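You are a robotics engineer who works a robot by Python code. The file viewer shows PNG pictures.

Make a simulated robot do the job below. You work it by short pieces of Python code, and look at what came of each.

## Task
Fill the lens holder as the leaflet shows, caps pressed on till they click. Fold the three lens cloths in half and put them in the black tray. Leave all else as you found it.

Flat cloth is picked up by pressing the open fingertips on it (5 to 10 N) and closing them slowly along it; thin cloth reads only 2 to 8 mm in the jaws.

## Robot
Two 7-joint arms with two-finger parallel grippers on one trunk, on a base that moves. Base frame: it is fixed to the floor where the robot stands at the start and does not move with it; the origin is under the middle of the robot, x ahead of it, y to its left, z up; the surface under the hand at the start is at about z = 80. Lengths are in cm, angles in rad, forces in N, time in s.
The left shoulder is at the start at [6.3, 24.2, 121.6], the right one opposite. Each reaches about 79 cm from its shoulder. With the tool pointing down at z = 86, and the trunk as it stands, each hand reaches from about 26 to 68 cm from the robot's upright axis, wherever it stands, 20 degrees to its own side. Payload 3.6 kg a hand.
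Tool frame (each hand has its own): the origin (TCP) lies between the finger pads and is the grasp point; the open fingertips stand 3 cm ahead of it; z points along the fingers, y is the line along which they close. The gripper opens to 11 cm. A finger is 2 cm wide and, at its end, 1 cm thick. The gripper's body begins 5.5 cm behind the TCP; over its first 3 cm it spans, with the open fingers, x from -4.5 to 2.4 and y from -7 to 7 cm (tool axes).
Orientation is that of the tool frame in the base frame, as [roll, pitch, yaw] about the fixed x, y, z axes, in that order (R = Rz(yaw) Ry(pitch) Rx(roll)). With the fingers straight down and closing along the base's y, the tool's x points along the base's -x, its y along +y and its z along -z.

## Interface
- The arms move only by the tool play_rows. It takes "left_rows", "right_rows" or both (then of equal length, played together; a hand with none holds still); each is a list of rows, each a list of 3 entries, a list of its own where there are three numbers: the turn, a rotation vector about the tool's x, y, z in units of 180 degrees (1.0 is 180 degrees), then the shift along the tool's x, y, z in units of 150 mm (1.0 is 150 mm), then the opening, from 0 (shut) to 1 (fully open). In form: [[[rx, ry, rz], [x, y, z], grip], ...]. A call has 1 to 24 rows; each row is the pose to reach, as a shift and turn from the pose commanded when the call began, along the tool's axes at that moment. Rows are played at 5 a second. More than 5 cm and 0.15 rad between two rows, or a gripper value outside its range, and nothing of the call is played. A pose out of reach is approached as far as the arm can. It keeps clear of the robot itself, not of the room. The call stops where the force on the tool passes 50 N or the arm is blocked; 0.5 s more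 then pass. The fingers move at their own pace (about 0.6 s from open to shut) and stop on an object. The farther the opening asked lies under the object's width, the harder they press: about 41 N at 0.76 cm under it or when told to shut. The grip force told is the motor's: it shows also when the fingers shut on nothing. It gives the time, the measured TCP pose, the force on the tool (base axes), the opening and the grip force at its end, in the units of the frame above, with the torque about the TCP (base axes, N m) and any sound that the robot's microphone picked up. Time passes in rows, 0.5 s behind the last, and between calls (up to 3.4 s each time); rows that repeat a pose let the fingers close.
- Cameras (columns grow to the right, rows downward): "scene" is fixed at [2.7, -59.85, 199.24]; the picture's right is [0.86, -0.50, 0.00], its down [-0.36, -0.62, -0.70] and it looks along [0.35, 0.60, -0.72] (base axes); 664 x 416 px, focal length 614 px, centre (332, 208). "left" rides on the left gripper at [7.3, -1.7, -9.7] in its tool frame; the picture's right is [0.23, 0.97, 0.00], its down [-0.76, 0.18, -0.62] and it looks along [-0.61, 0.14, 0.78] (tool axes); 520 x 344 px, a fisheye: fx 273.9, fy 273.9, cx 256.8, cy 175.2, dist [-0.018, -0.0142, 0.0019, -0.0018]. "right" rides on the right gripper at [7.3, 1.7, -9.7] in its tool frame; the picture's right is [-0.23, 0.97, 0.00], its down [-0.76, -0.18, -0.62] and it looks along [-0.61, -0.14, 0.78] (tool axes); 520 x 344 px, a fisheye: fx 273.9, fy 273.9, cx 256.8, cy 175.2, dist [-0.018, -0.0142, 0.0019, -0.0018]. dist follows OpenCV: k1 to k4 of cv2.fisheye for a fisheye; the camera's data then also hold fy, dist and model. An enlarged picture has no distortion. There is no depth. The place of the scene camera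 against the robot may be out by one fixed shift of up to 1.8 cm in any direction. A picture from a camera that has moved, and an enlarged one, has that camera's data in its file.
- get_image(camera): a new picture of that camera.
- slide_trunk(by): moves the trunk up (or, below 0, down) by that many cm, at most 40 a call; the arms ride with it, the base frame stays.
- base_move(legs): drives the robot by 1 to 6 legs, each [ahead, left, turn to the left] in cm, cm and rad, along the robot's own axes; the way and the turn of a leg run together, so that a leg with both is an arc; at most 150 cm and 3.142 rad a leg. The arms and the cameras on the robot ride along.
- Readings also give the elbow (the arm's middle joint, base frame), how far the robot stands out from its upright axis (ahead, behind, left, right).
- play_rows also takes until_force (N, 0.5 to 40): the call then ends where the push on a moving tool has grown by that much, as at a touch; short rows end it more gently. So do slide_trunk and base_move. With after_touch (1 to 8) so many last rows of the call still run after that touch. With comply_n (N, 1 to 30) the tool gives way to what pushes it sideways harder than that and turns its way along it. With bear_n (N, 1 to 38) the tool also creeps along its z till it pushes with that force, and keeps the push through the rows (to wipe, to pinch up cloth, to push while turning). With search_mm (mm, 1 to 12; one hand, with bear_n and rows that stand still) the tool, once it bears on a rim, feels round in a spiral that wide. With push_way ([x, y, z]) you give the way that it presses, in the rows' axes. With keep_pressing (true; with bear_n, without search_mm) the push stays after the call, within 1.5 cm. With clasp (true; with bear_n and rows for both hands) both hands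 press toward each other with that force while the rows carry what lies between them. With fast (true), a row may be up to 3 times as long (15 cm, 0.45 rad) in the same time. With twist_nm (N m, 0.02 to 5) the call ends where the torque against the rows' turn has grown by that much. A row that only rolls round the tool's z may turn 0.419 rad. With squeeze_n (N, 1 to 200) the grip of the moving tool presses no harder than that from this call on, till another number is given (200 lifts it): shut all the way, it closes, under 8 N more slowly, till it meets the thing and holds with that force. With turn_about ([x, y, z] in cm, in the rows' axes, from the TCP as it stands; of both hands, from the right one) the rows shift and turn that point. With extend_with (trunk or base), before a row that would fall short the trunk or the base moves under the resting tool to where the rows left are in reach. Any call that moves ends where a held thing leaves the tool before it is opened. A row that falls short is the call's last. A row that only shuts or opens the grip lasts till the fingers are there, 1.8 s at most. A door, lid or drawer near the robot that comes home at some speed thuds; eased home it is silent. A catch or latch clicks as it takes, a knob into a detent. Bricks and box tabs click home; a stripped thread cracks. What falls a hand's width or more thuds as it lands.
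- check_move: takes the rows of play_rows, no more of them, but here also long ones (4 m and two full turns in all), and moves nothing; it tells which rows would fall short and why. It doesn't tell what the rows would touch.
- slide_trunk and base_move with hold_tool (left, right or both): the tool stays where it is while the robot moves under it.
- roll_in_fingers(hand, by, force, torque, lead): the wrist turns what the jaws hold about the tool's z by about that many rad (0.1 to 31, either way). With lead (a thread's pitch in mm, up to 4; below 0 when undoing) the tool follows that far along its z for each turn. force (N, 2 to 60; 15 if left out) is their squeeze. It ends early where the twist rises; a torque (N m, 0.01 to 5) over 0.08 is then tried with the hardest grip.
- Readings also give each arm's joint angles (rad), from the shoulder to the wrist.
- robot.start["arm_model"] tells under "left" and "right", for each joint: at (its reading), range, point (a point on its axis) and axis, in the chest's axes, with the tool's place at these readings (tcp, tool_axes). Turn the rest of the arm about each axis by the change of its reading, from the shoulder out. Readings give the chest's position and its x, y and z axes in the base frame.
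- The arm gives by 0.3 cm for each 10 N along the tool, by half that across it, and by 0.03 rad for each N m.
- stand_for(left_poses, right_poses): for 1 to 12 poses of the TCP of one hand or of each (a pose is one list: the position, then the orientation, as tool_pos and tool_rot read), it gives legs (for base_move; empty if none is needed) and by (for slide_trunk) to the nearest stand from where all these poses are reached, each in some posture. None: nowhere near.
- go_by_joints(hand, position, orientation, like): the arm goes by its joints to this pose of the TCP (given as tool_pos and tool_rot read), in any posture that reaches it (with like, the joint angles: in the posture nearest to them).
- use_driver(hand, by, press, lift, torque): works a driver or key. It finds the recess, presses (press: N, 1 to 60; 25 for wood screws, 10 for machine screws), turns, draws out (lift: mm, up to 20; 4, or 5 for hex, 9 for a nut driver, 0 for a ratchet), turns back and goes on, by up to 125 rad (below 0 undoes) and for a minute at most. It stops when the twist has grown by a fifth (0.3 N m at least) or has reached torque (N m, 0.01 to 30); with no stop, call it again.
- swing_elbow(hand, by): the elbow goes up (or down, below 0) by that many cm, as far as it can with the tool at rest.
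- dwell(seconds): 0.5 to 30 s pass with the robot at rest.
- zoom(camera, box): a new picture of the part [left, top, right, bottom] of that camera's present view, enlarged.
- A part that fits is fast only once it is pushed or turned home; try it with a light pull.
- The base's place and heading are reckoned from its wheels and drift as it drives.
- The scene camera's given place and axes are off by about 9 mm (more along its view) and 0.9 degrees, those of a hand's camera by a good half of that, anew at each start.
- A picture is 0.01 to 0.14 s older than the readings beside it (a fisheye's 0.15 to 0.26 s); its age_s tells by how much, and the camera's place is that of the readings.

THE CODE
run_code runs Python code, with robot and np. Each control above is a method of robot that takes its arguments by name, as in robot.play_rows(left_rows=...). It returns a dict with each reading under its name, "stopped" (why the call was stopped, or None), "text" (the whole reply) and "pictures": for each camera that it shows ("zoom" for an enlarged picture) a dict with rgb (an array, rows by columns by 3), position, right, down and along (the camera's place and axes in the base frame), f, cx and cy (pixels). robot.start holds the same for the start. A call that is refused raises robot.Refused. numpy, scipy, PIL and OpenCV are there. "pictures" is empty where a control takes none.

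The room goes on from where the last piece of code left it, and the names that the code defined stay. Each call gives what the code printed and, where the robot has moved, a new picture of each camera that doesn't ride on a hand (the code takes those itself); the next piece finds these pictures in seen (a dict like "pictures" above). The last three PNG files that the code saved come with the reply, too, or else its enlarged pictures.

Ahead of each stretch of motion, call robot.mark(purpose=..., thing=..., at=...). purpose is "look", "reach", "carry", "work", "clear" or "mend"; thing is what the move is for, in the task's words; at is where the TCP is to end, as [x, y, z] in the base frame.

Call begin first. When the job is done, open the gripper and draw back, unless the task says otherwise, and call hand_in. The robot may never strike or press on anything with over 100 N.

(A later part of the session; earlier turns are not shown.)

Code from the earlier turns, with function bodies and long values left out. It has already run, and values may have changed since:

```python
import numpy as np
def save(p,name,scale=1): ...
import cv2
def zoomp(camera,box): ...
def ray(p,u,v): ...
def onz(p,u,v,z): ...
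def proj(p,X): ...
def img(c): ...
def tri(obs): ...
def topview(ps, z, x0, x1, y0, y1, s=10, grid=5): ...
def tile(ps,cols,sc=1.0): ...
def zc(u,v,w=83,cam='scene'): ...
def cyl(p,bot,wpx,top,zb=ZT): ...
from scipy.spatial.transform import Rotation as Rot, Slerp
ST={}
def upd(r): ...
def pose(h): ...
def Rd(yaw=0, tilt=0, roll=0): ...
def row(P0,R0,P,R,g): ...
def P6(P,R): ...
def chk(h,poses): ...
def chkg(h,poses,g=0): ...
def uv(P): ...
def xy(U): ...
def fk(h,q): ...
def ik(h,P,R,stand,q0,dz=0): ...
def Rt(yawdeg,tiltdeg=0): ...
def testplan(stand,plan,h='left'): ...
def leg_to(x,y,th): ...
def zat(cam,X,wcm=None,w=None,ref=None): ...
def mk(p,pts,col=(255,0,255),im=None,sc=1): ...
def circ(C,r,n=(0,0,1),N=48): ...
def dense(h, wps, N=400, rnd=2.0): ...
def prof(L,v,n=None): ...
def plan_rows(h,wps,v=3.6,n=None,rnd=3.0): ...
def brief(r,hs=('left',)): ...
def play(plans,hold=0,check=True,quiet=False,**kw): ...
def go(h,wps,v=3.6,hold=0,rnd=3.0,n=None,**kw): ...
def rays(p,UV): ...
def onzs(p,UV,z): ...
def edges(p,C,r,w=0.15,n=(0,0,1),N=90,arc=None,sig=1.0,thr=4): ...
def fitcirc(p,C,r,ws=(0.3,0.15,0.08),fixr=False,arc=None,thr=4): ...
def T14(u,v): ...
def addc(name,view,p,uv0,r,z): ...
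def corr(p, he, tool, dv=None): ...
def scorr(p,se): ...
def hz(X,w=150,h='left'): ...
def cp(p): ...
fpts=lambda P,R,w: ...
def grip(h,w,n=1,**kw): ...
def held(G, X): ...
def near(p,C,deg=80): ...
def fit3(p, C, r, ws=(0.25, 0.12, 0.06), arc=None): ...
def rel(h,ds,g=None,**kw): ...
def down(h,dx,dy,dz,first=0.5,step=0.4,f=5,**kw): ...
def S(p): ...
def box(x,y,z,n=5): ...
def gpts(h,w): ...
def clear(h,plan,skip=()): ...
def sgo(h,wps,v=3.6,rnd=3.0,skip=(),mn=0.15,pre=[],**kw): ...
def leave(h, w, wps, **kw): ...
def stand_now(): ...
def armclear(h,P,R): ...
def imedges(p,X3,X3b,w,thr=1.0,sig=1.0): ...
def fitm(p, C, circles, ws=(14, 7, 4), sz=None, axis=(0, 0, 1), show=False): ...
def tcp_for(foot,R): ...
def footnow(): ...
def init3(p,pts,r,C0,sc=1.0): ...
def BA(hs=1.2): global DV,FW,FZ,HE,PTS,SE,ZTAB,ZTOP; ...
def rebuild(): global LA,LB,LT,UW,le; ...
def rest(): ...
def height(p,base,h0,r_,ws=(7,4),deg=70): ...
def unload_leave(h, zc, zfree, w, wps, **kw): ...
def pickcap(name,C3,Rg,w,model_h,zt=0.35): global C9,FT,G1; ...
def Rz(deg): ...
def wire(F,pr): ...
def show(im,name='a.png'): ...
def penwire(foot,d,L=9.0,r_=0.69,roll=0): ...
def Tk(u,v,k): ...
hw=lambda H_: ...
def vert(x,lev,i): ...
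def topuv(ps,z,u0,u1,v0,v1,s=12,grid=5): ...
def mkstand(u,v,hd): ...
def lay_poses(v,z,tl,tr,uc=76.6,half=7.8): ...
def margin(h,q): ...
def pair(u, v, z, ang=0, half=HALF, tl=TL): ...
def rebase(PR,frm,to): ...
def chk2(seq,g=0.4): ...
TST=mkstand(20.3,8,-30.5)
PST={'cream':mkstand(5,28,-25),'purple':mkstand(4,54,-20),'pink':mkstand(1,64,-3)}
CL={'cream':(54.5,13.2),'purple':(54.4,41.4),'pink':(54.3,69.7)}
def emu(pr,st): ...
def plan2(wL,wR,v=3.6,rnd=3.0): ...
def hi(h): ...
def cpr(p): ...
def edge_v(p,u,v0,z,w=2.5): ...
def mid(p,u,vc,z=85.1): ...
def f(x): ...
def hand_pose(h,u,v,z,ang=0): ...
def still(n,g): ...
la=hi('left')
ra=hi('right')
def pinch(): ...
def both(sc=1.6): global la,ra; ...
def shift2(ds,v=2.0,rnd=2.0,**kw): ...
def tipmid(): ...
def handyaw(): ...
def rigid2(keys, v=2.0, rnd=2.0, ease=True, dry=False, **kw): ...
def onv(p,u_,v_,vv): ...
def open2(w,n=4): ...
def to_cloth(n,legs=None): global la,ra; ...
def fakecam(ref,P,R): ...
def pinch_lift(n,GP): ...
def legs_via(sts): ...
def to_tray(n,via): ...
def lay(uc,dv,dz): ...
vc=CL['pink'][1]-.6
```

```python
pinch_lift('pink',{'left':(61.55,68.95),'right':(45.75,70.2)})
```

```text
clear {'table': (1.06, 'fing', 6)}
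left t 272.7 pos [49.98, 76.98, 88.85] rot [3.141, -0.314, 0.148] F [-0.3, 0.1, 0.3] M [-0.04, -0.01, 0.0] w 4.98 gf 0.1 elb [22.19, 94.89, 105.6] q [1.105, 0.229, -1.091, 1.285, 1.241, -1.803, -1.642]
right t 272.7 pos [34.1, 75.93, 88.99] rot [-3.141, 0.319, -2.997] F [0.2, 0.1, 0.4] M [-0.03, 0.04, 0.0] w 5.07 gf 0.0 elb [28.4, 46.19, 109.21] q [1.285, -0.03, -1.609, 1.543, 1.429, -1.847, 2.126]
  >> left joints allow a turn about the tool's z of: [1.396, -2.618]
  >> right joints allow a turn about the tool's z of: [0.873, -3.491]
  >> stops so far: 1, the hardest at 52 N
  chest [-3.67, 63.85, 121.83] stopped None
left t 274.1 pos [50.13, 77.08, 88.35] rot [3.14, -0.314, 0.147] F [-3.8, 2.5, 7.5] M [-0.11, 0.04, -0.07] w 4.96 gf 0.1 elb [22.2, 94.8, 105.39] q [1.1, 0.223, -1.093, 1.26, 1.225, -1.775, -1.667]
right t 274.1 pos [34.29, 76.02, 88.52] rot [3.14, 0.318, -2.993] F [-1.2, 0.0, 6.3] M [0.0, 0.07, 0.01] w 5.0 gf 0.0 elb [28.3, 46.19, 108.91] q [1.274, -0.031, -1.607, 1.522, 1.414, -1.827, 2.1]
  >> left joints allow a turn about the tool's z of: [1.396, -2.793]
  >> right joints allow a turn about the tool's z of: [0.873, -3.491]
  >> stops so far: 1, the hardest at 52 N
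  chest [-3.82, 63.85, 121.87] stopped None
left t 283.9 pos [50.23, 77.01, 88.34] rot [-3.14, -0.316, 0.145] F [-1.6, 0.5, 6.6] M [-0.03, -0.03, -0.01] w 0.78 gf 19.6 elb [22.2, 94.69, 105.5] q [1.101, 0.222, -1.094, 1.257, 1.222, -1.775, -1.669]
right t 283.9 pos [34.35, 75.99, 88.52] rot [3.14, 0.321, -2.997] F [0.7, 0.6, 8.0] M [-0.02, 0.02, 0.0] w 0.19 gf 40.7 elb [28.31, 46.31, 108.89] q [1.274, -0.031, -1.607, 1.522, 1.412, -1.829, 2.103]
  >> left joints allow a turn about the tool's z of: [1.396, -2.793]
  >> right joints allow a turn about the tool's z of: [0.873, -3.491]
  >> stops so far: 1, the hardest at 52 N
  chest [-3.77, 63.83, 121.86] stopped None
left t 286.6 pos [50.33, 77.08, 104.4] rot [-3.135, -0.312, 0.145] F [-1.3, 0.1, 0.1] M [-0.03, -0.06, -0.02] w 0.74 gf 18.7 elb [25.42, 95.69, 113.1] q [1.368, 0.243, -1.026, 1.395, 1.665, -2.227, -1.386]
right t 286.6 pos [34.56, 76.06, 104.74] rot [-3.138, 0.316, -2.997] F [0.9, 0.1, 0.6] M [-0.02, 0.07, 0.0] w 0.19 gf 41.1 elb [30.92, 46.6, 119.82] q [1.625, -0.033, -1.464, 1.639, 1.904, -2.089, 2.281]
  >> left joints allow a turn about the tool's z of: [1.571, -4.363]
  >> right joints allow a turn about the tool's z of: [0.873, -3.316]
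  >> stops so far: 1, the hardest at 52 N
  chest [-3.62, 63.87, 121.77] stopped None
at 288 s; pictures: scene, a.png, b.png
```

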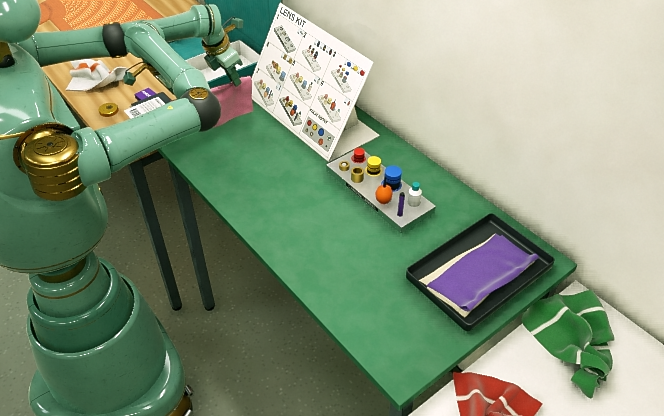

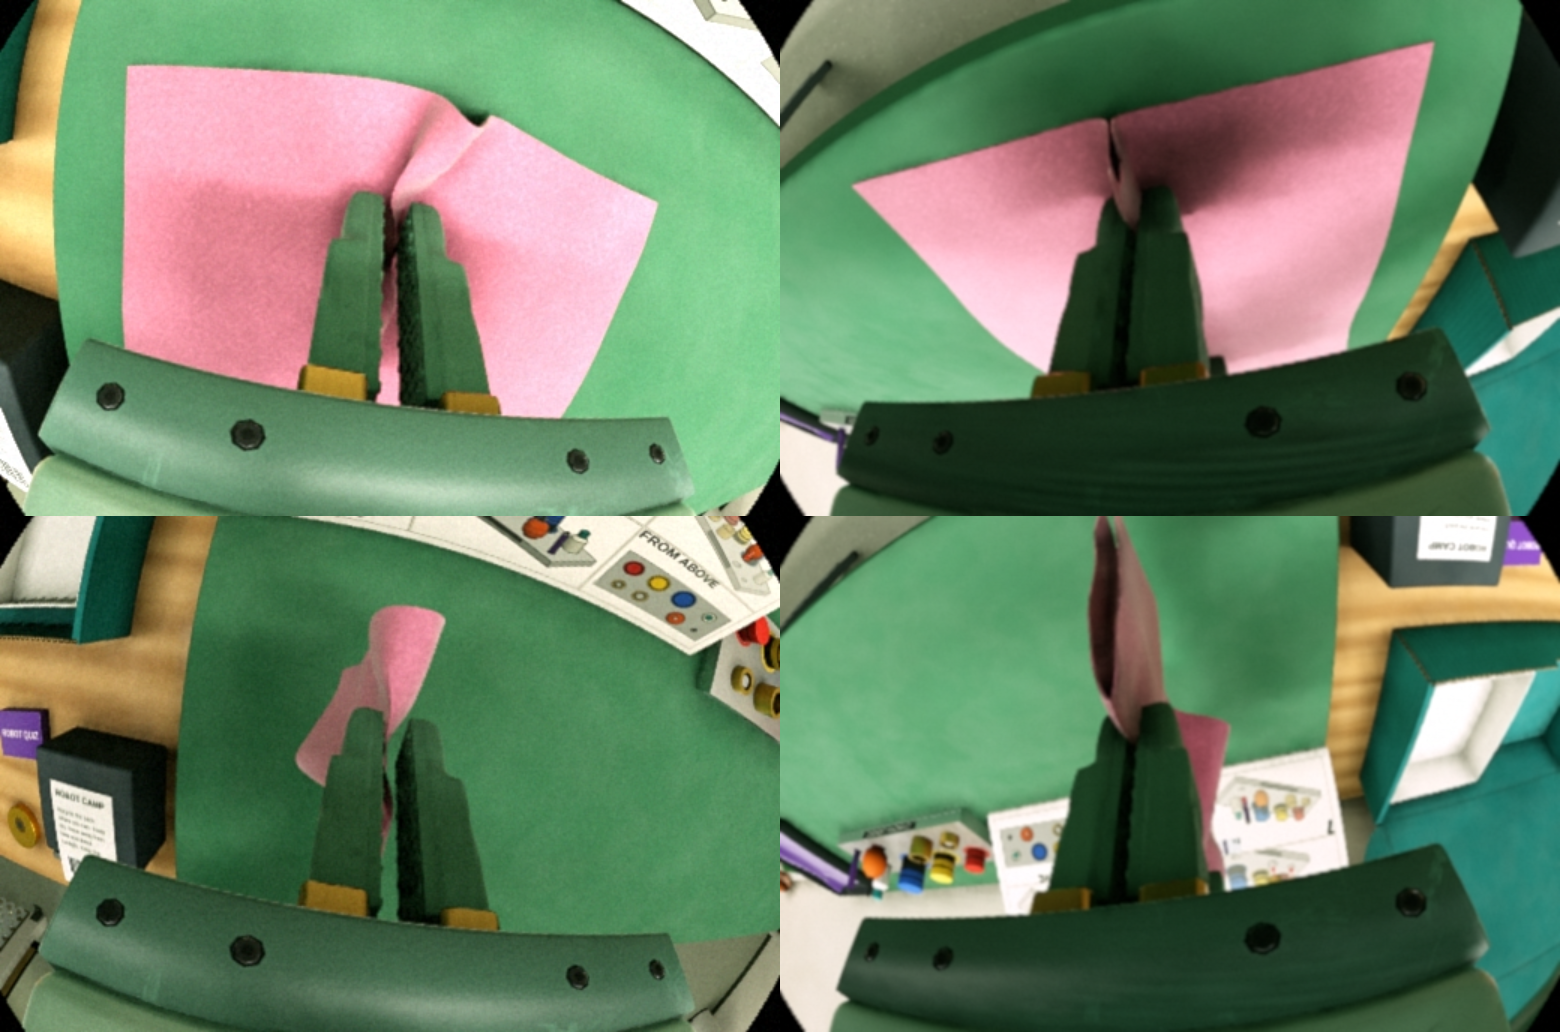

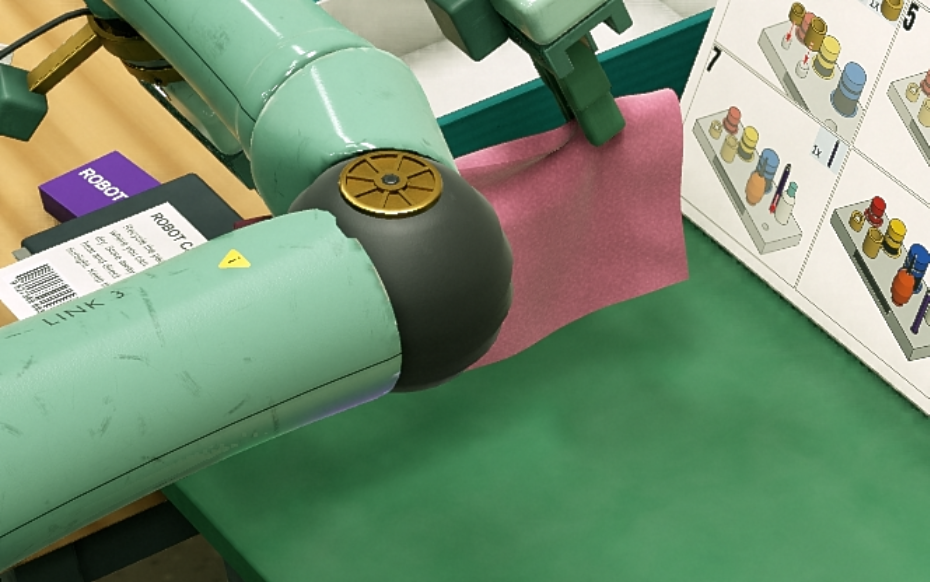

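```python
print(TST,PST)
print({k:(v if not isinstance(v,(dict,)) else '...') for k,v in ST.items() if k not in('text','pictures')})
print(uv(pose('left')[0]),uv(pose('right')[0]),handyaw(),tipmid())
```

```text
[np.float64(18.92017174424907), np.float64(10.868169172777865), np.float64(-0.38632542185827046)] {'cream': [np.float64(0.8733124238216483), np.float64(28.429515040014287), np.float64(-0.2903323129985824)], 'purple': [np.float64(-3.8985769382292865), np.float64(54.00741706336924), np.float64(-0.2030658503988659)], 'pink': [np.float64(-8.321478326423573), np.float64(63.46458066089196), np.float64(0.0936401224401701)]}
{'stopped': None, 'time': 287.5, 'left_tool_pos': [50.32, 77.08, 104.38], 'left_tool_rot': [-3.135, -0.312, 0.145], 'left_ft_force': [-1.2, 0.3, 0.2], 'left_moment': [-0.07, -0.05, -0.03], 'left_grip_width': 0.74, 'left_gripper_force': 18.4, 'left_joint angles': [1.367, 0.243, -1.026, 1.395, 1.665, -2.227, -1.386], 'left_elbow': [25.42, 95.69, 113.1], 'right_tool_pos': [34.51, 76.03, 104.71], 'right_tool_rot': [-3.138, 0.316, -2.997], 'right_ft_force': [0.6, 0.0, 0.4], 'right_moment': [-0.02, 0.01, 0.0], 'right_grip_width': 0.19, 'right_gripper_force': 41.4, 'right_joint angles': [1.625, -0.033, -1.466, 1.641, 1.904, -2.089, 2.283], 'right_elbow': [30.89, 46.5, 119.8], 'trunk travel left (down, up)': [-33.2, 43.1], 'robot x, y, heading': [-7.91, 63.78, 0.089], 'stands out': [66.0, 32.0, 37.0, 30.0], 'chest position': [-3.62, 63.87, 121.77], 'chest axes': [[0.9889, 0.0858, -0.1217], [-0.0865, 0.9963, -0.0001], [0.1212, 0.0106, 0.9926]], 'arm_model': '...', "left joints allow a turn about the tool's z of": [1.571, -4.363], 'left_mean force': [-1.35, 0.21, 0.15], 'right_mean force': [0.6, 0.06, 0.4], 'stopped in row 8 (left hand)': "the force on the tool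 changed by as much as was asked; the commanded pose now lies on the row's line, as far along as the tool got", 'stops so far': '1, the hardest at 52 N', 'stopped in row 9 (left hand)': "the force on the tool changed by as much as was asked; the commanded pose now lies on the row's line, as far along as the tool got", 'stopped in row 10 (left hand)': "the force on the tool changed by as much as was asked; the commanded pose now lies on the row's line, as far along as the tool got", 'heard': 'snap', 'stopped in row 11 (left hand)': "the force on the tool changed by as much as was asked; the commanded pose now lies on the row's line, as far along as the tool got", 'stopped in row 14 (left hand)': "the force on the tool changed by as much as was asked; the commanded pose now lies on the row's line, as far along as the tool got", 'stopped in row 12 (left hand)': "the force on the tool changed by as much as was asked; the commanded pose now lies on the row's line, as far along as the tool got", "right joints allow a turn about the tool's z of": [0.873, -3.316]}
[ 60.99838345  68.93929226 104.38      ] [ 45.20383136  70.20053155 104.71      ] -0.14460476895200075 [ 53.96350041  69.57306098 101.88939296]
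at 288 s; pictures: none, as the robot has not moved
```

```python
via=[mkstand(5.5,24,-23)]
L=legs_via(via+[TST]);print(np.round(L,2))
x,y,t=ST['robot x, y, heading']
c=xy(tipmid());ends=[xy(tipmid()+np.array([s*12.6,0,0])) for s in(-1,1)]
loc=[Rot.from_euler('z',-t).apply(e-np.array([x,y,0])) for e in ends]
for a,b,w in L:
    for i in range(40):
        d=Rot.from_euler('z',t+w/80).apply([a/40,b/40,0]);x+=d[0];y+=d[1];t+=w/40
        if i%8==7: print(np.round(uv([x,y,0])[:2],1),[np.round(uv(np.array([x,y,0])+Rot.from_euler('z',t).apply(l))[:2],1) for l in loc])
```

```text
[[ 13.15 -38.47  -0.34]
 [ 20.43  -7.63  -0.13]]
[ 3.4 56.4] [array([43.6, 58.9]), array([68.7, 57.2])]
[ 4.7 48.3] [array([45. , 48.1]), array([70. , 44.7])]
[ 5.6 40.2] [array([45.7, 37.3]), array([70.4, 32.1])]
[ 5.8 32.1] [array([45.7, 26.4]), array([69.9, 19.5])]
[ 5.5 24. ] [array([44.9, 15.5]), array([68.6,  7. ])]
[ 8.6 21. ] [array([47.8, 11.5]), array([71.2,  2.3])]
[11.7 17.8] [array([50.5,  7.3]), array([73.8, -2.4])]
[14.6 14.6] [array([53.2,  3.1]), array([76.2, -7.2])]
[17.5 11.4] [array([55.8, -1.2]), array([ 78.5, -12.1])]
[20.3  8. ] [array([58.2, -5.5]), array([ 80.6, -17.1])]
at 288 s; pictures: none, as the robot has not moved
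```

```python
to_tray('pink',[mkstand(2.8,24,-23)])
```

```text
left t 293.5 pos [77.04, -3.62, 104.41] rot [-3.138, -0.311, -0.323] F [-0.4, 0.5, -0.2] M [-0.06, -0.01, 0.02] w 0.19 gf 41.4 elb [63.2, 24.29, 113.1] q [1.368, 0.244, -1.025, 1.395, 1.667, -2.225, -1.386]
right t 293.5 pos [62.45, 2.58, 104.71] rot [-3.138, 0.314, 2.817] F [0.3, 0.0, 0.3] M [-0.01, 0.02, 0.02] w 0.19 gf 40.9 elb [45.9, -22.1, 119.82] q [1.627, -0.033, -1.464, 1.641, 1.904, -2.089, 2.281]
  >> stops so far: 1, the hardest at 52 N
  chest [22.94, 9.01, 121.78] stopped None
[18.76, 10.31, -0.382] [18.92  10.868 -0.386]
[ 69.64827049 -11.0343442  101.92437266] -27.0269426798914
at 295 s; pictures: scene, a.png
```

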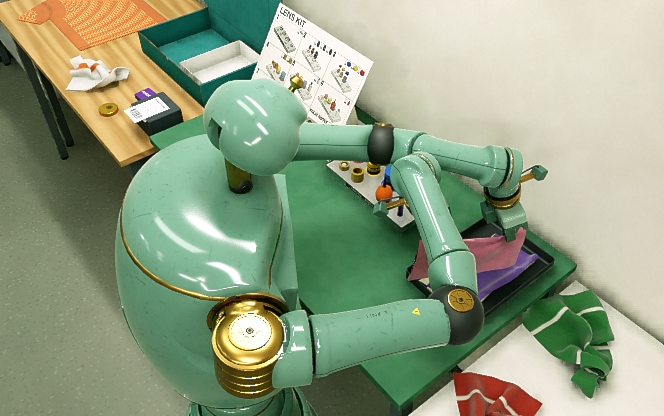

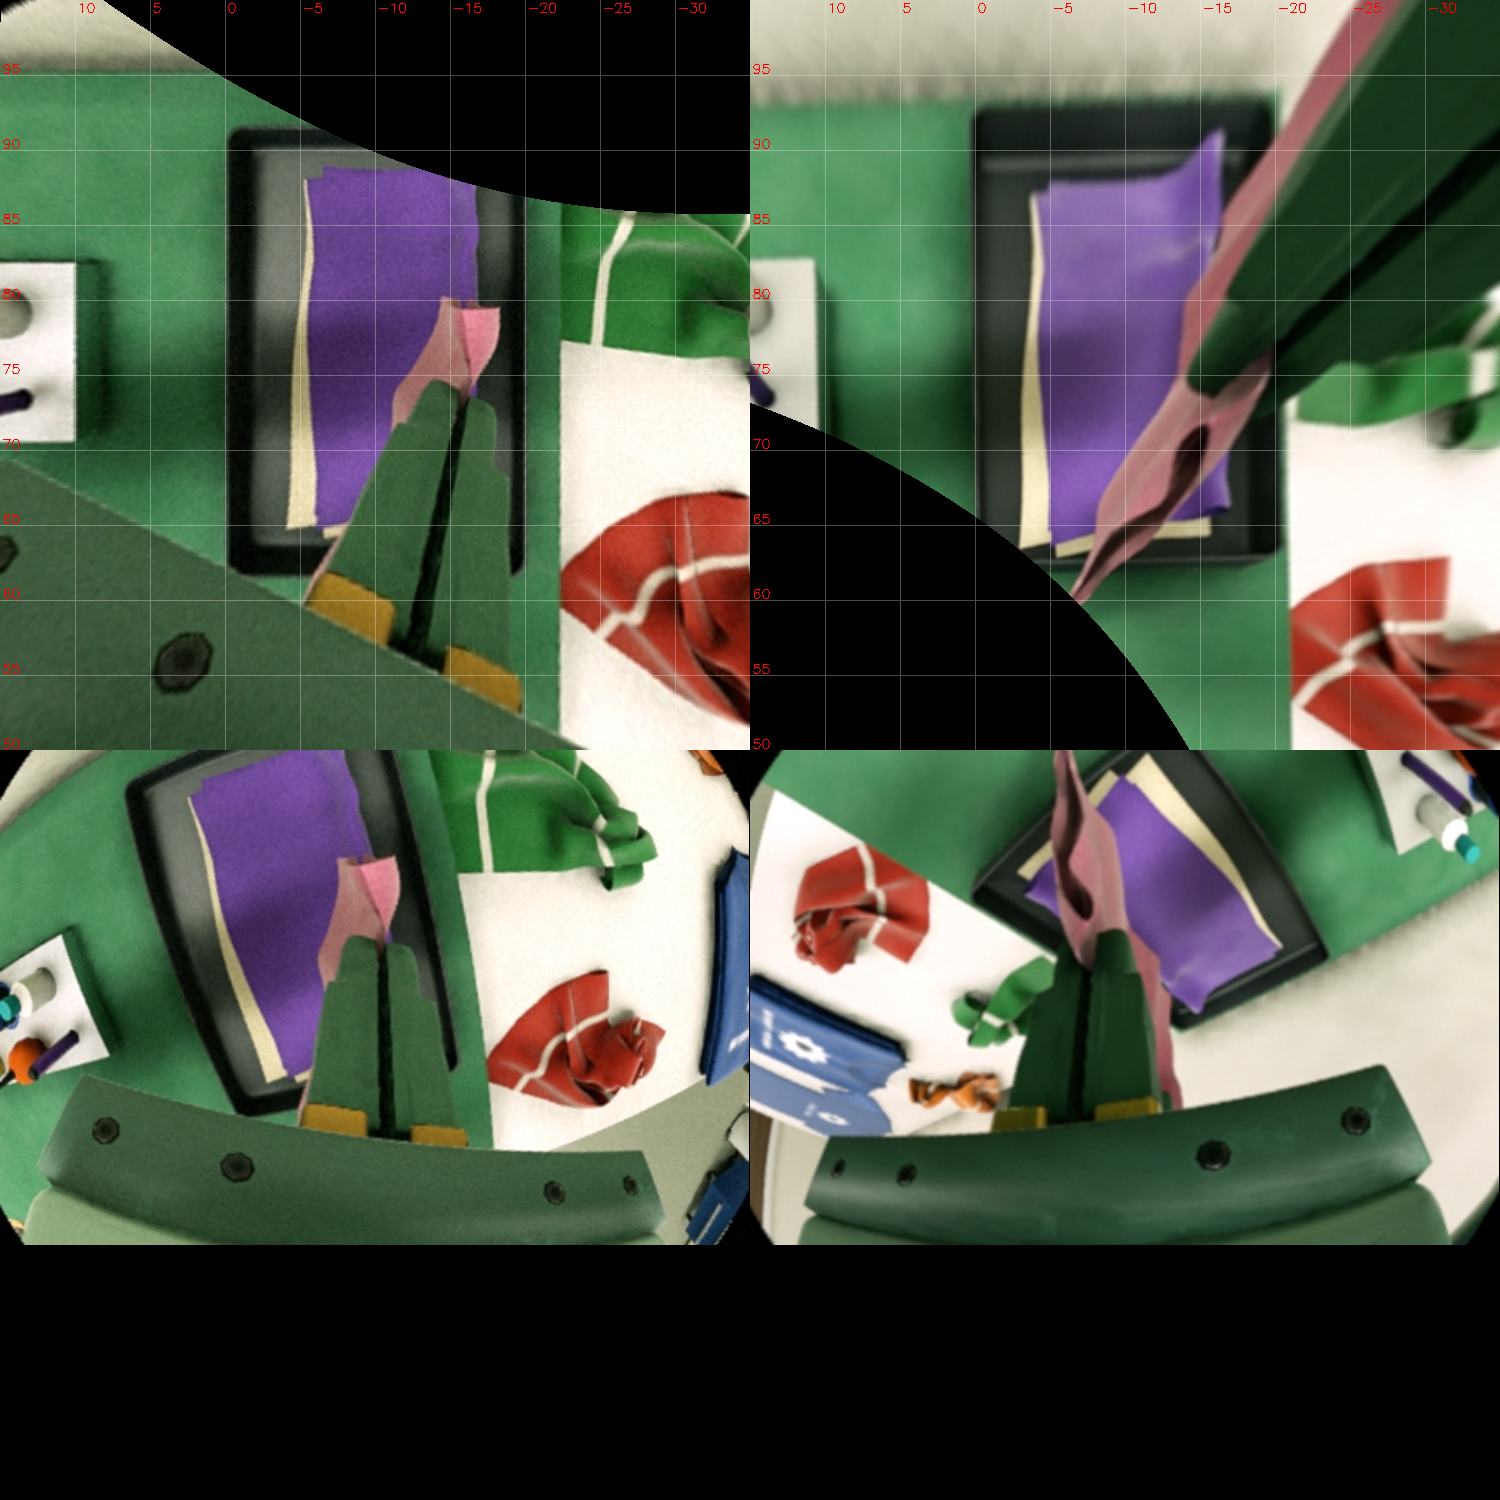

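```python
z=zat('scene',xy([70,-11,96]),w=170);show(cv2.resize(z['rgb'],None,fx=2,fy=2),'b.png')
z1=robot.zoom(camera='left',box=[160,30,360,190])['pictures']['zoom'];z2=robot.zoom(camera='right',box=[150,0,390,190])['pictures']['zoom']
show(np.hstack([cv2.resize(z1['rgb'],(700,560)),cv2.resize(z2['rgb'],(700,560))]),'a.png')
```

```text
at 295 s; pictures: b.png, a.png
```

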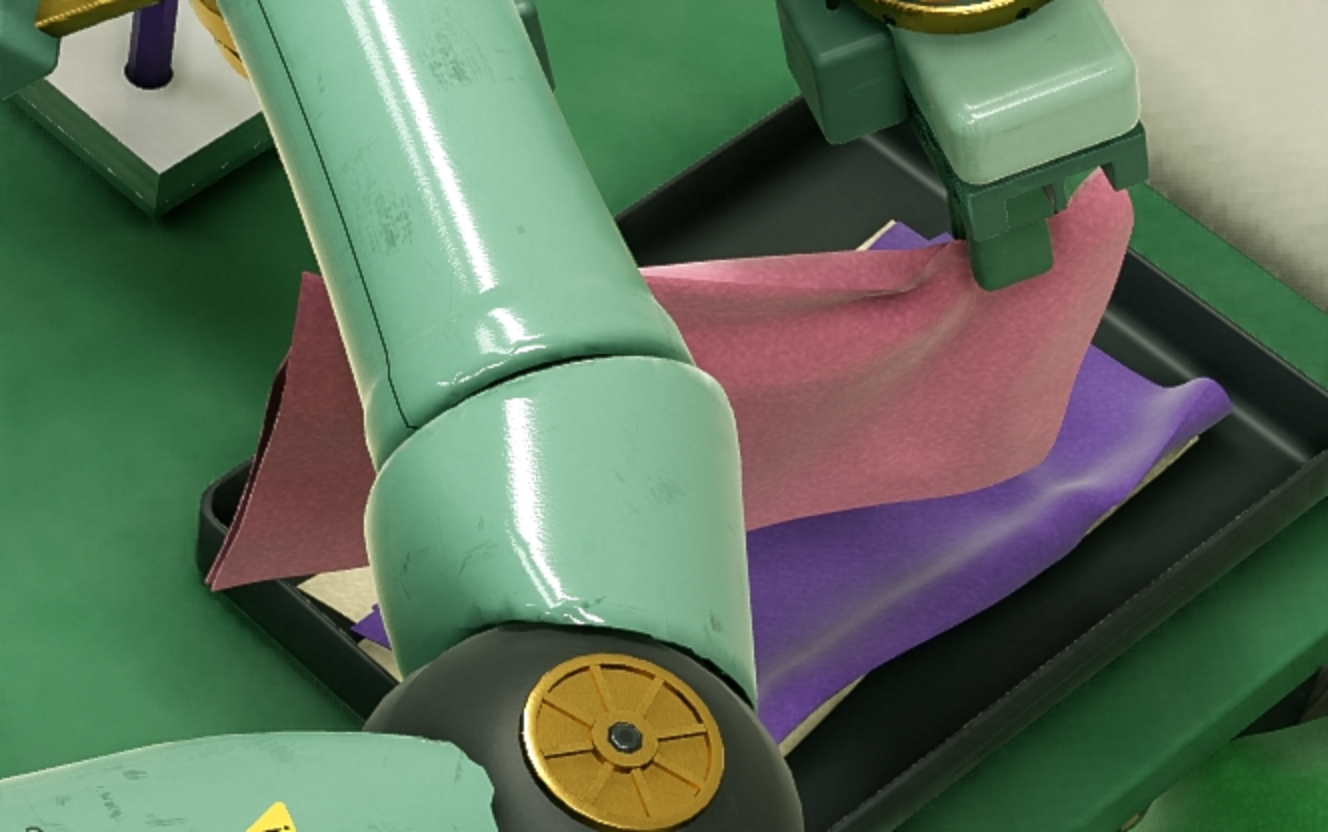

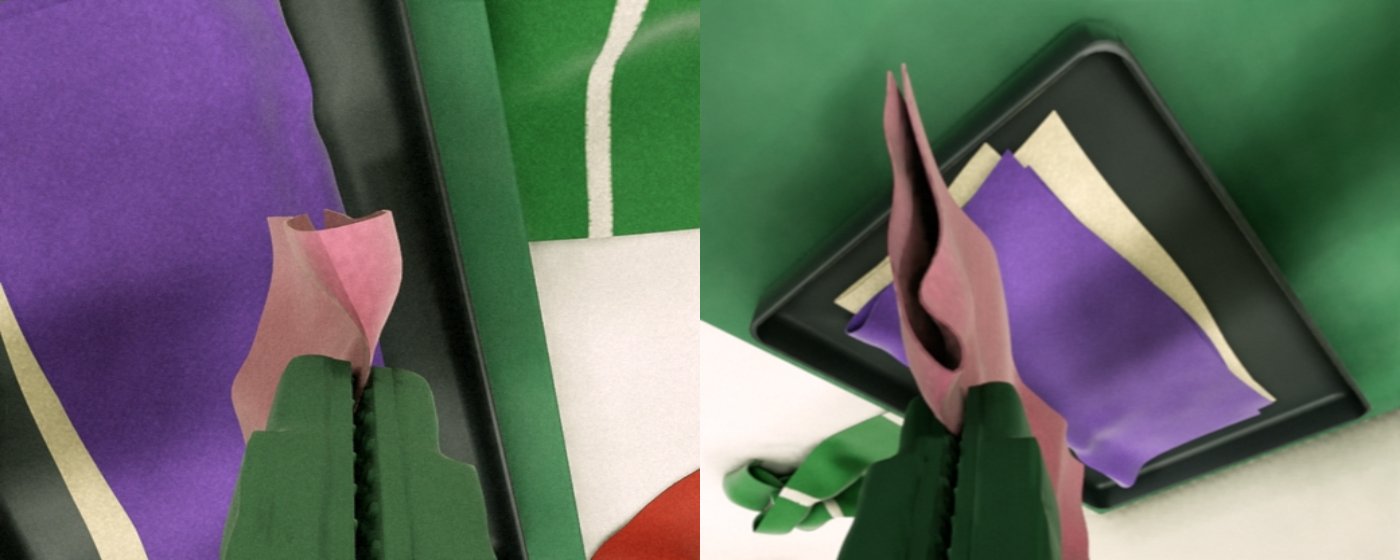

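```python
uc=77.0;dA=-handyaw()+0.5
keys1=[(uc-1.0,-2.4,101.4,dA),(uc,-1.0,98.8,dA)]
keys2=[(uc,-2.0,97.3,0),(uc,-6.2,95.0,0),(uc,-12.4,89.0,0),(uc,-13.4,87.9,0)]
pl=rigid2(keys1+[k[:3]+(dA,) for k in keys2],v=3.0,dry=True)
c=robot.check_move(**{h+'_rows':[row(*pose(h),*x) for x in pl[h]] for h in pl})['text'];print(c)
qq,e,_=ik('left',*pl['left'][-1][:2],stand_now(),np.array(ST['left_joint angles']));print('end posture',qq.round(2),e)
assert 'every row' in c and qq[3]>0.3
robot.mark(purpose='carry',thing='pink lens cloth',at=pl['left'][-1][0].round(1).tolist())
r=rigid2(keys1,v=2.0);assert not r['stopped'];rest()
mid=both()
r=rigid2(keys2,v=1.2,rnd=1.2);rest()
show(np.vstack([mid,both()]));show(cv2.resize(zat('scene',xy([77,-10,87]),w=200)['rgb'],None,fx=1.5,fy=1.5),'b.png')
```

```text
every row is in reach
end posture [ 1.31  0.1  -1.17  0.75  1.28 -1.68 -1.47] 0.0001260335019007757
left t 297.6 pos [83.37, 10.77, 101.33] rot [-3.135, -0.312, 0.155] F [-0.3, 0.1, 0.2] M [-0.03, 0.06, -0.03] w 0.19 gf 40.8 elb [63.5, 34.1, 112.51] q [1.306, 0.553, -1.019, 1.459, 1.662, -2.203, -1.136]
right t 297.6 pos [67.6, 9.54, 101.59] rot [-3.134, 0.318, -2.983] F [0.9, 0.0, 0.4] M [0.0, 0.07, -0.03] w 0.19 gf 40.4 elb [46.29, -15.4, 115.18] q [1.454, -0.244, -1.36, 1.293, 1.627, -1.916, 1.536]
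  >> left joints allow a turn about the tool's z of: [1.745, -4.189]
  >> right joints allow a turn about the tool's z of: [1.396, -4.538]
  >> stops so far: 1, the hardest at 52 N
  chest [22.9, 9.05, 121.77] stopped None
left t 302.0 pos [85.17, -1.62, 90.48] rot [-3.138, -0.314, 0.154] F [-1.3, 0.0, 0.4] M [-0.03, -0.01, -0.03] w 0.19 gf 40.4 elb [61.0, 19.8, 110.71] q [1.297, 0.086, -1.11, 0.759, 1.234, -1.709, -1.471]
right t 302.0 pos [69.38, -2.77, 90.72] rot [-3.136, 0.317, -2.983] F [1.3, 0.0, 0.3] M [0.01, 0.06, -0.03] w 0.19 gf 40.9 elb [42.4, -23.49, 108.29] q [1.236, 0.047, -1.36, 1.344, 1.382, -1.672, 1.208]
  >> left joints allow a turn about the tool's z of: [1.571, -4.887]
  >> right joints allow a turn about the tool's z of: [2.094, -4.189]
  >> stops so far: 1, the hardest at 52 N
  chest [22.9, 9.0, 121.75] stopped None
at 303 s; pictures: scene, a.png, b.png
```

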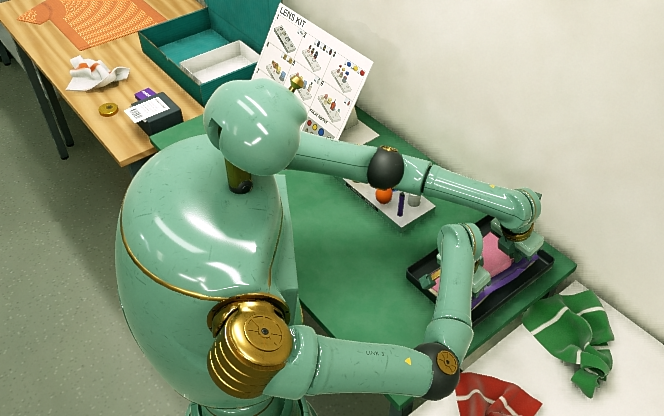

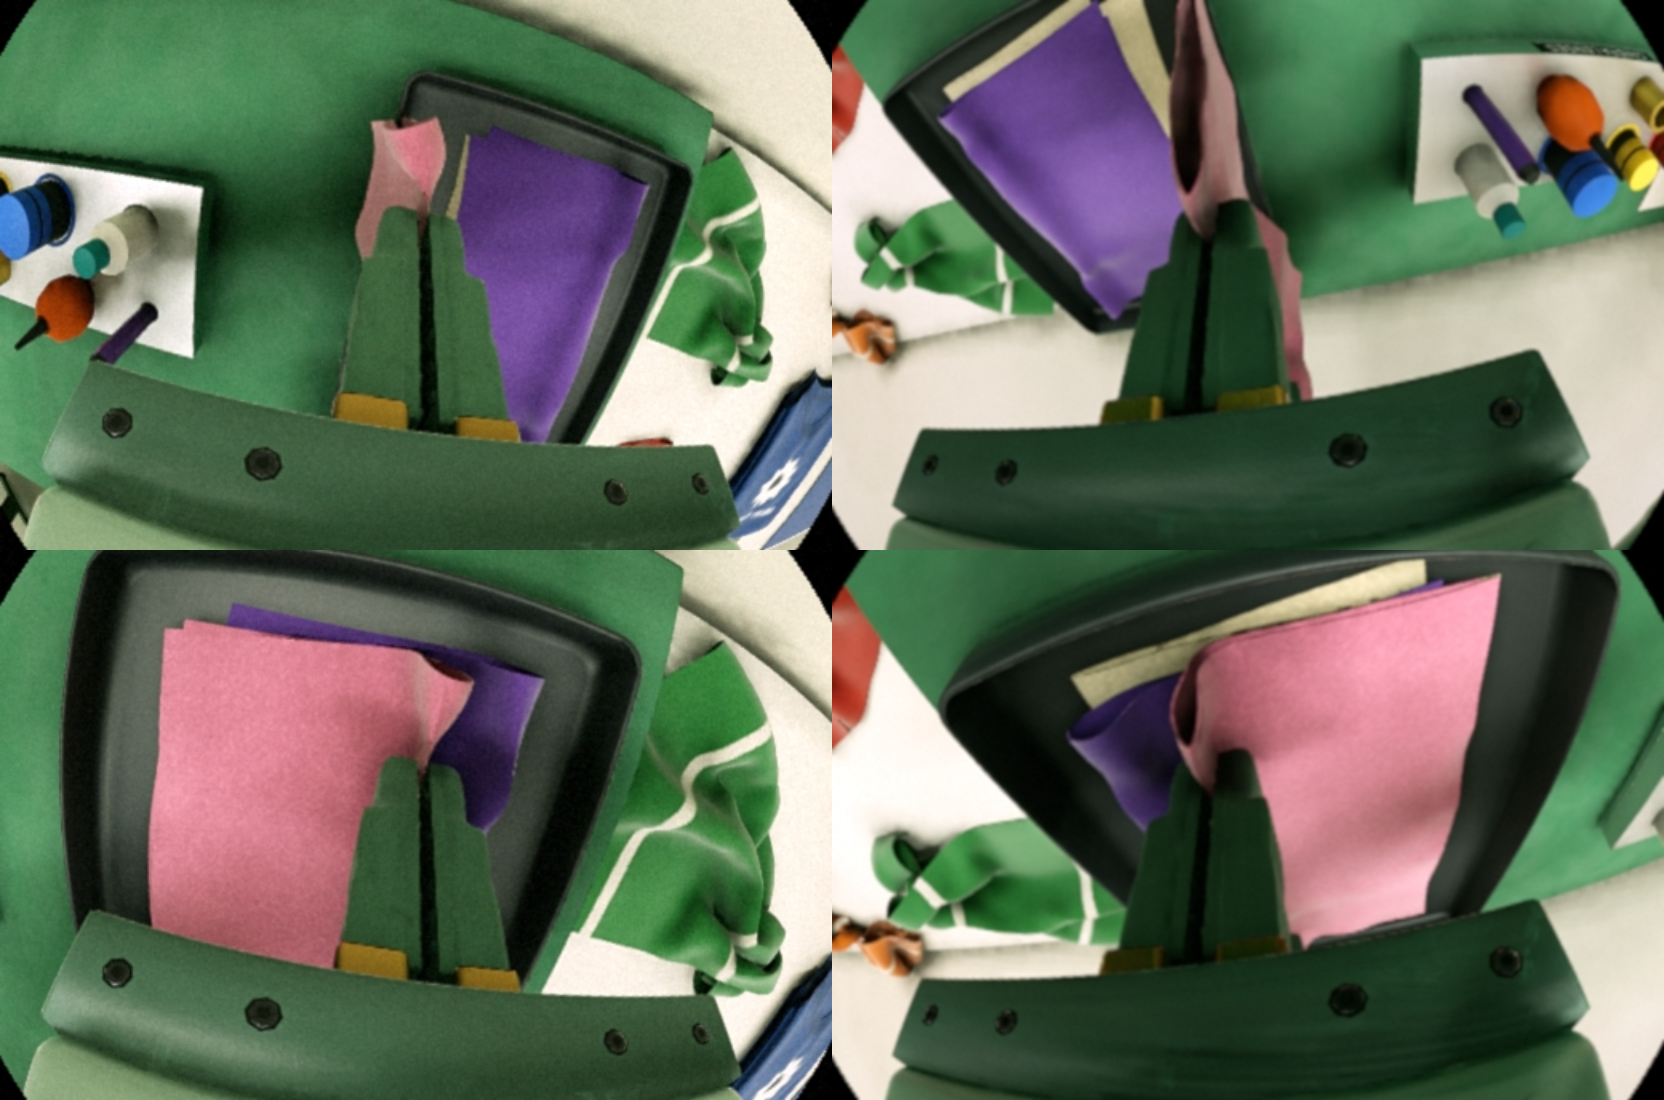

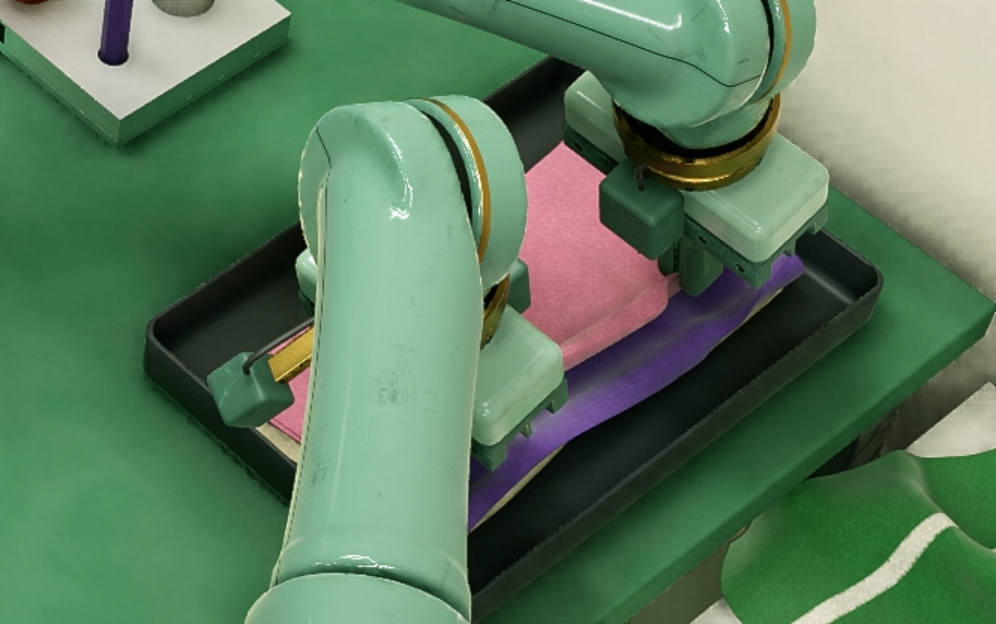

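```python
robot.mark(purpose='clear',thing='pink lens cloth',at=(pose('left')[0]+xy([-8,0,14])).round(1).tolist())
open2(4.0);rest()
show(both())
```

```text
left t 304.4 pos [85.16, -1.58, 90.45] rot [-3.137, -0.311, 0.154] F [0.4, 0.0, 0.0] M [0.0, 0.07, 0.01] w 3.97 gf 0.0 elb [61.0, 19.7, 110.7] q [1.297, 0.084, -1.108, 0.754, 1.236, -1.71, -1.475]
right t 304.4 pos [69.37, -2.73, 90.71] rot [-3.138, 0.316, -2.984] F [0.4, -0.2, 0.5] M [0.01, 0.08, 0.0] w 3.97 gf 0.0 elb [42.4, -23.49, 108.29] q [1.236, 0.047, -1.36, 1.344, 1.384, -1.672, 1.208]
  >> left joints allow a turn about the tool's z of: [1.571, -4.887]
  >> right joints allow a turn about the tool's z of: [2.094, -4.189]
  >> stops so far: 1, the hardest at 52 N
  chest [22.9, 9.02, 121.76] stopped None
at 305 s; pictures: scene, a.png
```

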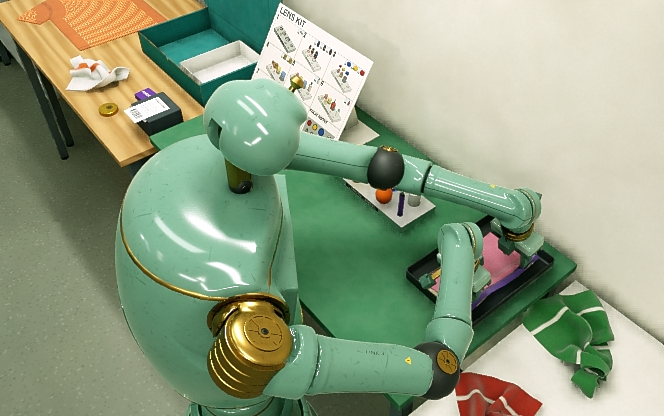

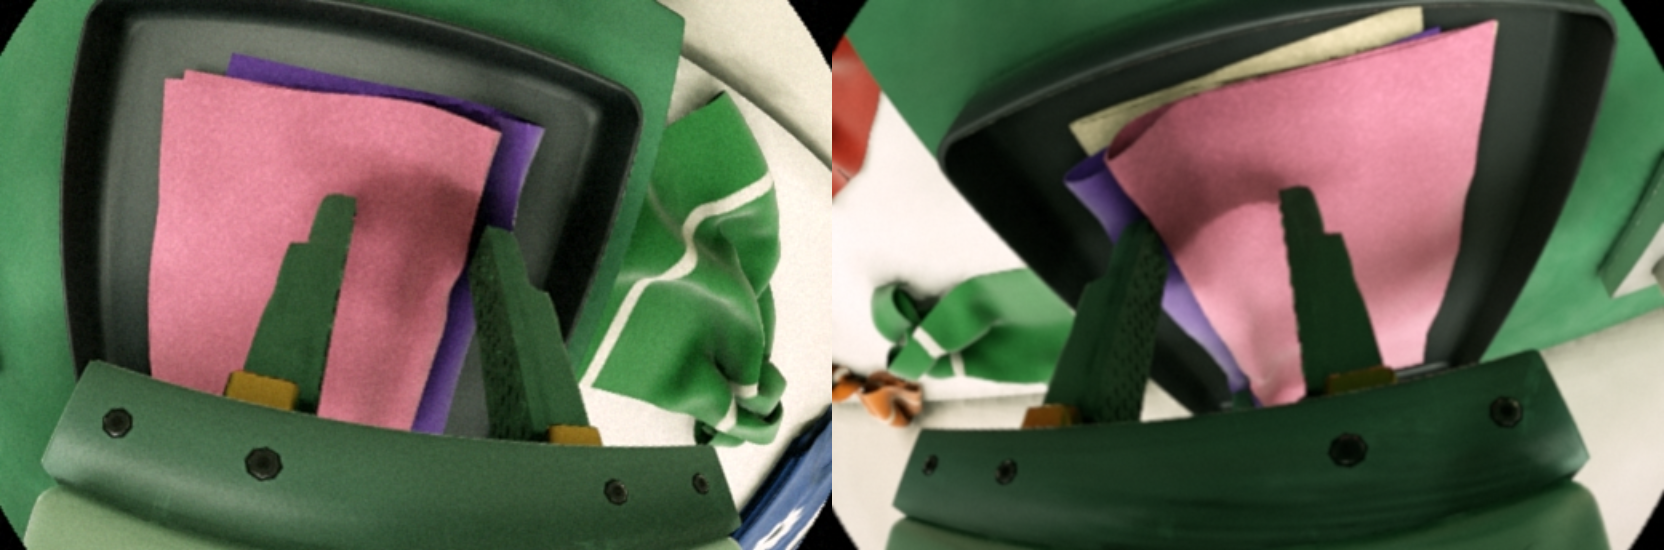

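```python
w={h:[(pose(h)[0]+xy([0,0,6]),pose(h)[1],4.0),(pose(h)[0]+xy([-12,0,17]),pose(h)[1],8.0)] for h in('left','right')}
pl=plan2(w['left'],w['right'],v=2.5)
c=robot.check_move(**{h+'_rows':[row(*pose(h),*x) for x in pl[h]] for h in pl})['text'];print(c)
assert 'every row' in c
robot.mark(purpose='clear',thing='pink lens cloth',at=w['left'][-1][0].round(1).tolist())
r=play(pl);rest()
im=both(1.44)
show(tile([topuv(cp(la),86.2,55,100,-32,13,16),topuv(cpr(ra),86.2,55,100,-32,13,16)],2))
show(cv2.resize(zat('scene',xy([77,-10,86]),w=190)['rgb'],None,fx=2,fy=2),'b.png')
```

```text
every row is in reach
left t 307.7 pos [73.3, -3.31, 107.42] rot [3.14, -0.312, 0.159] F [0.0, 0.2, -0.2] M [-0.02, 0.01, 0.0] w 8.07 gf 0.1 elb [63.7, 23.11, 116.71] q [1.497, 0.22, -1.155, 1.456, 1.981, -2.503, -0.572]
right t 307.7 pos [57.46, -4.51, 107.68] rot [-3.141, 0.316, -2.987] F [0.5, -0.2, 0.2] M [0.02, 0.08, 0.0] w 8.04 gf 0.1 elb [41.4, -31.81, 119.3] q [1.599, 0.305, -1.333, 2.009, 1.97, -2.04, 1.789]
  >> left joints allow a turn about the tool's z of: [2.618, -4.363]
  >> right joints allow a turn about the tool's z of: [1.396, -5.061]
  >> stops so far: 1, the hardest at 52 N
  chest [22.92, 9.02, 121.73] stopped None
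at 308 s; pictures: scene, a.png, b.png
```

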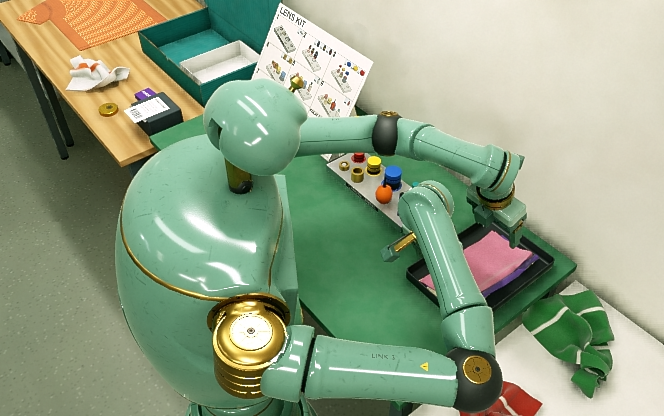

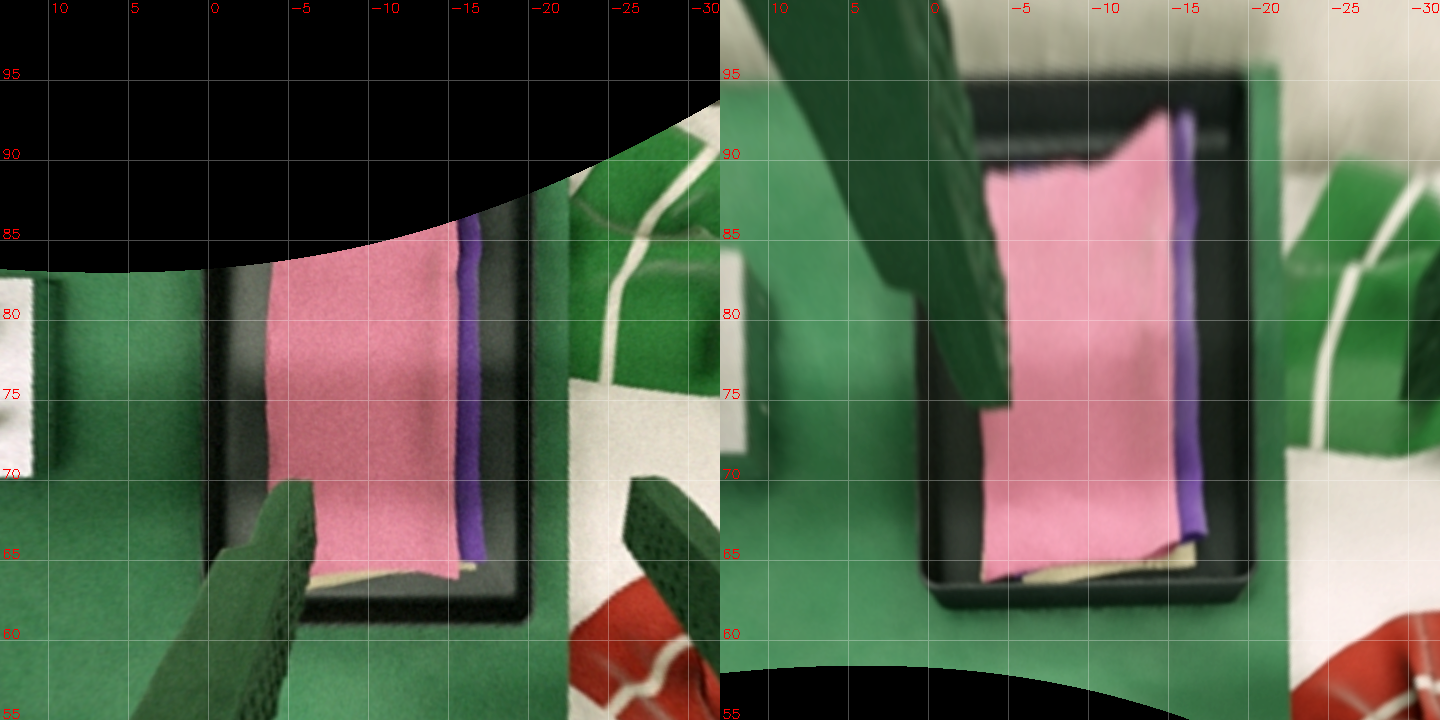

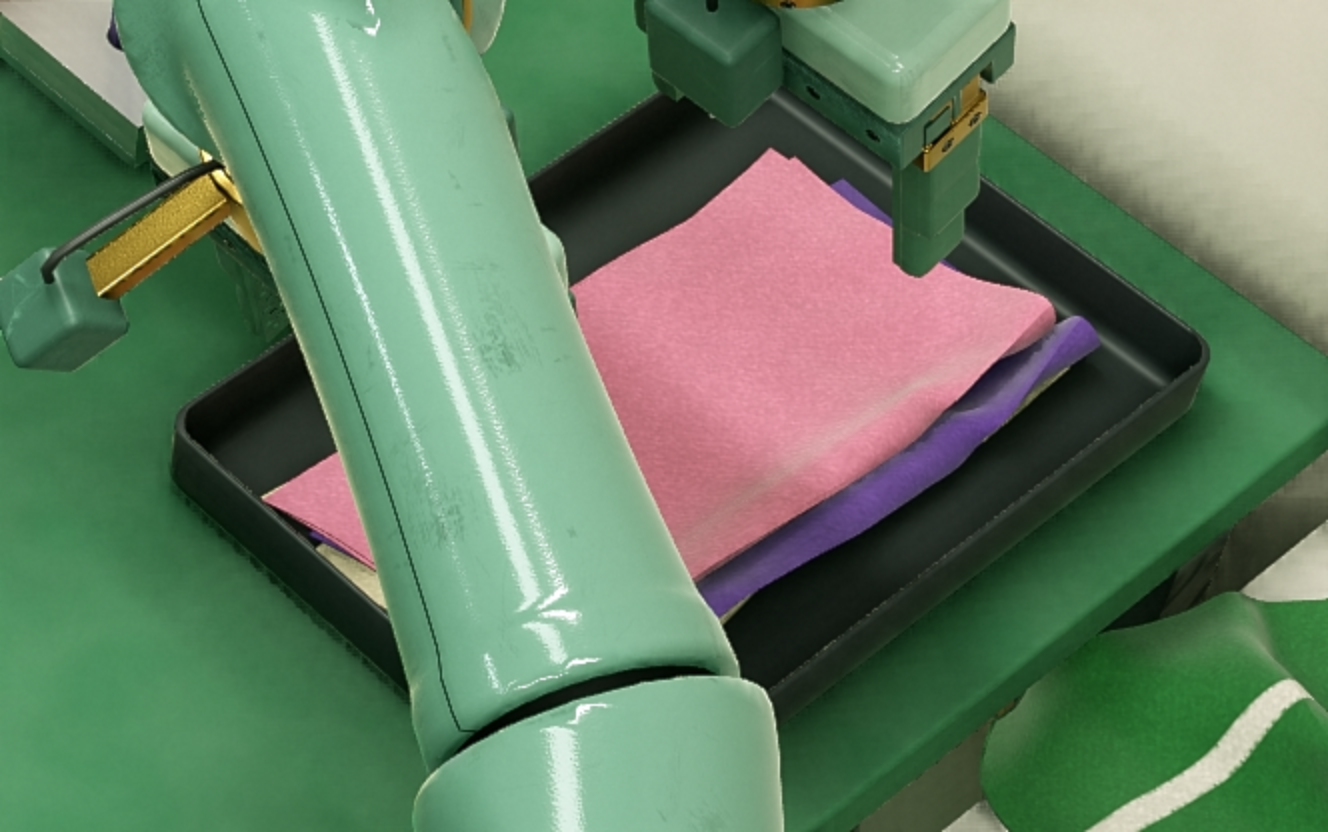

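```python
z=zat('scene',[73,33,89],w=130);z2=robot.zoom(camera='scene',box=[240,0,400,140])['pictures']['zoom']
a=cv2.resize(z['rgb'],(996,624));b=cv2.resize(z2['rgb'],(int(624*z2['rgb'].shape[1]/z2['rgb'].shape[0]),624))
show(np.hstack([a,b]),'a.png')
s0=robot.start['pictures']['scene']['rgb'];s1=robot.get_image(camera='scene')['pictures']['scene']['rgb']
show(cv2.resize(np.vstack([s0,s1]),None,fx=1.8,fy=1.8),'b.png')
show(both(),'c.png')
```

```text
at 308 s; pictures: a.png, b.png, c.png
```

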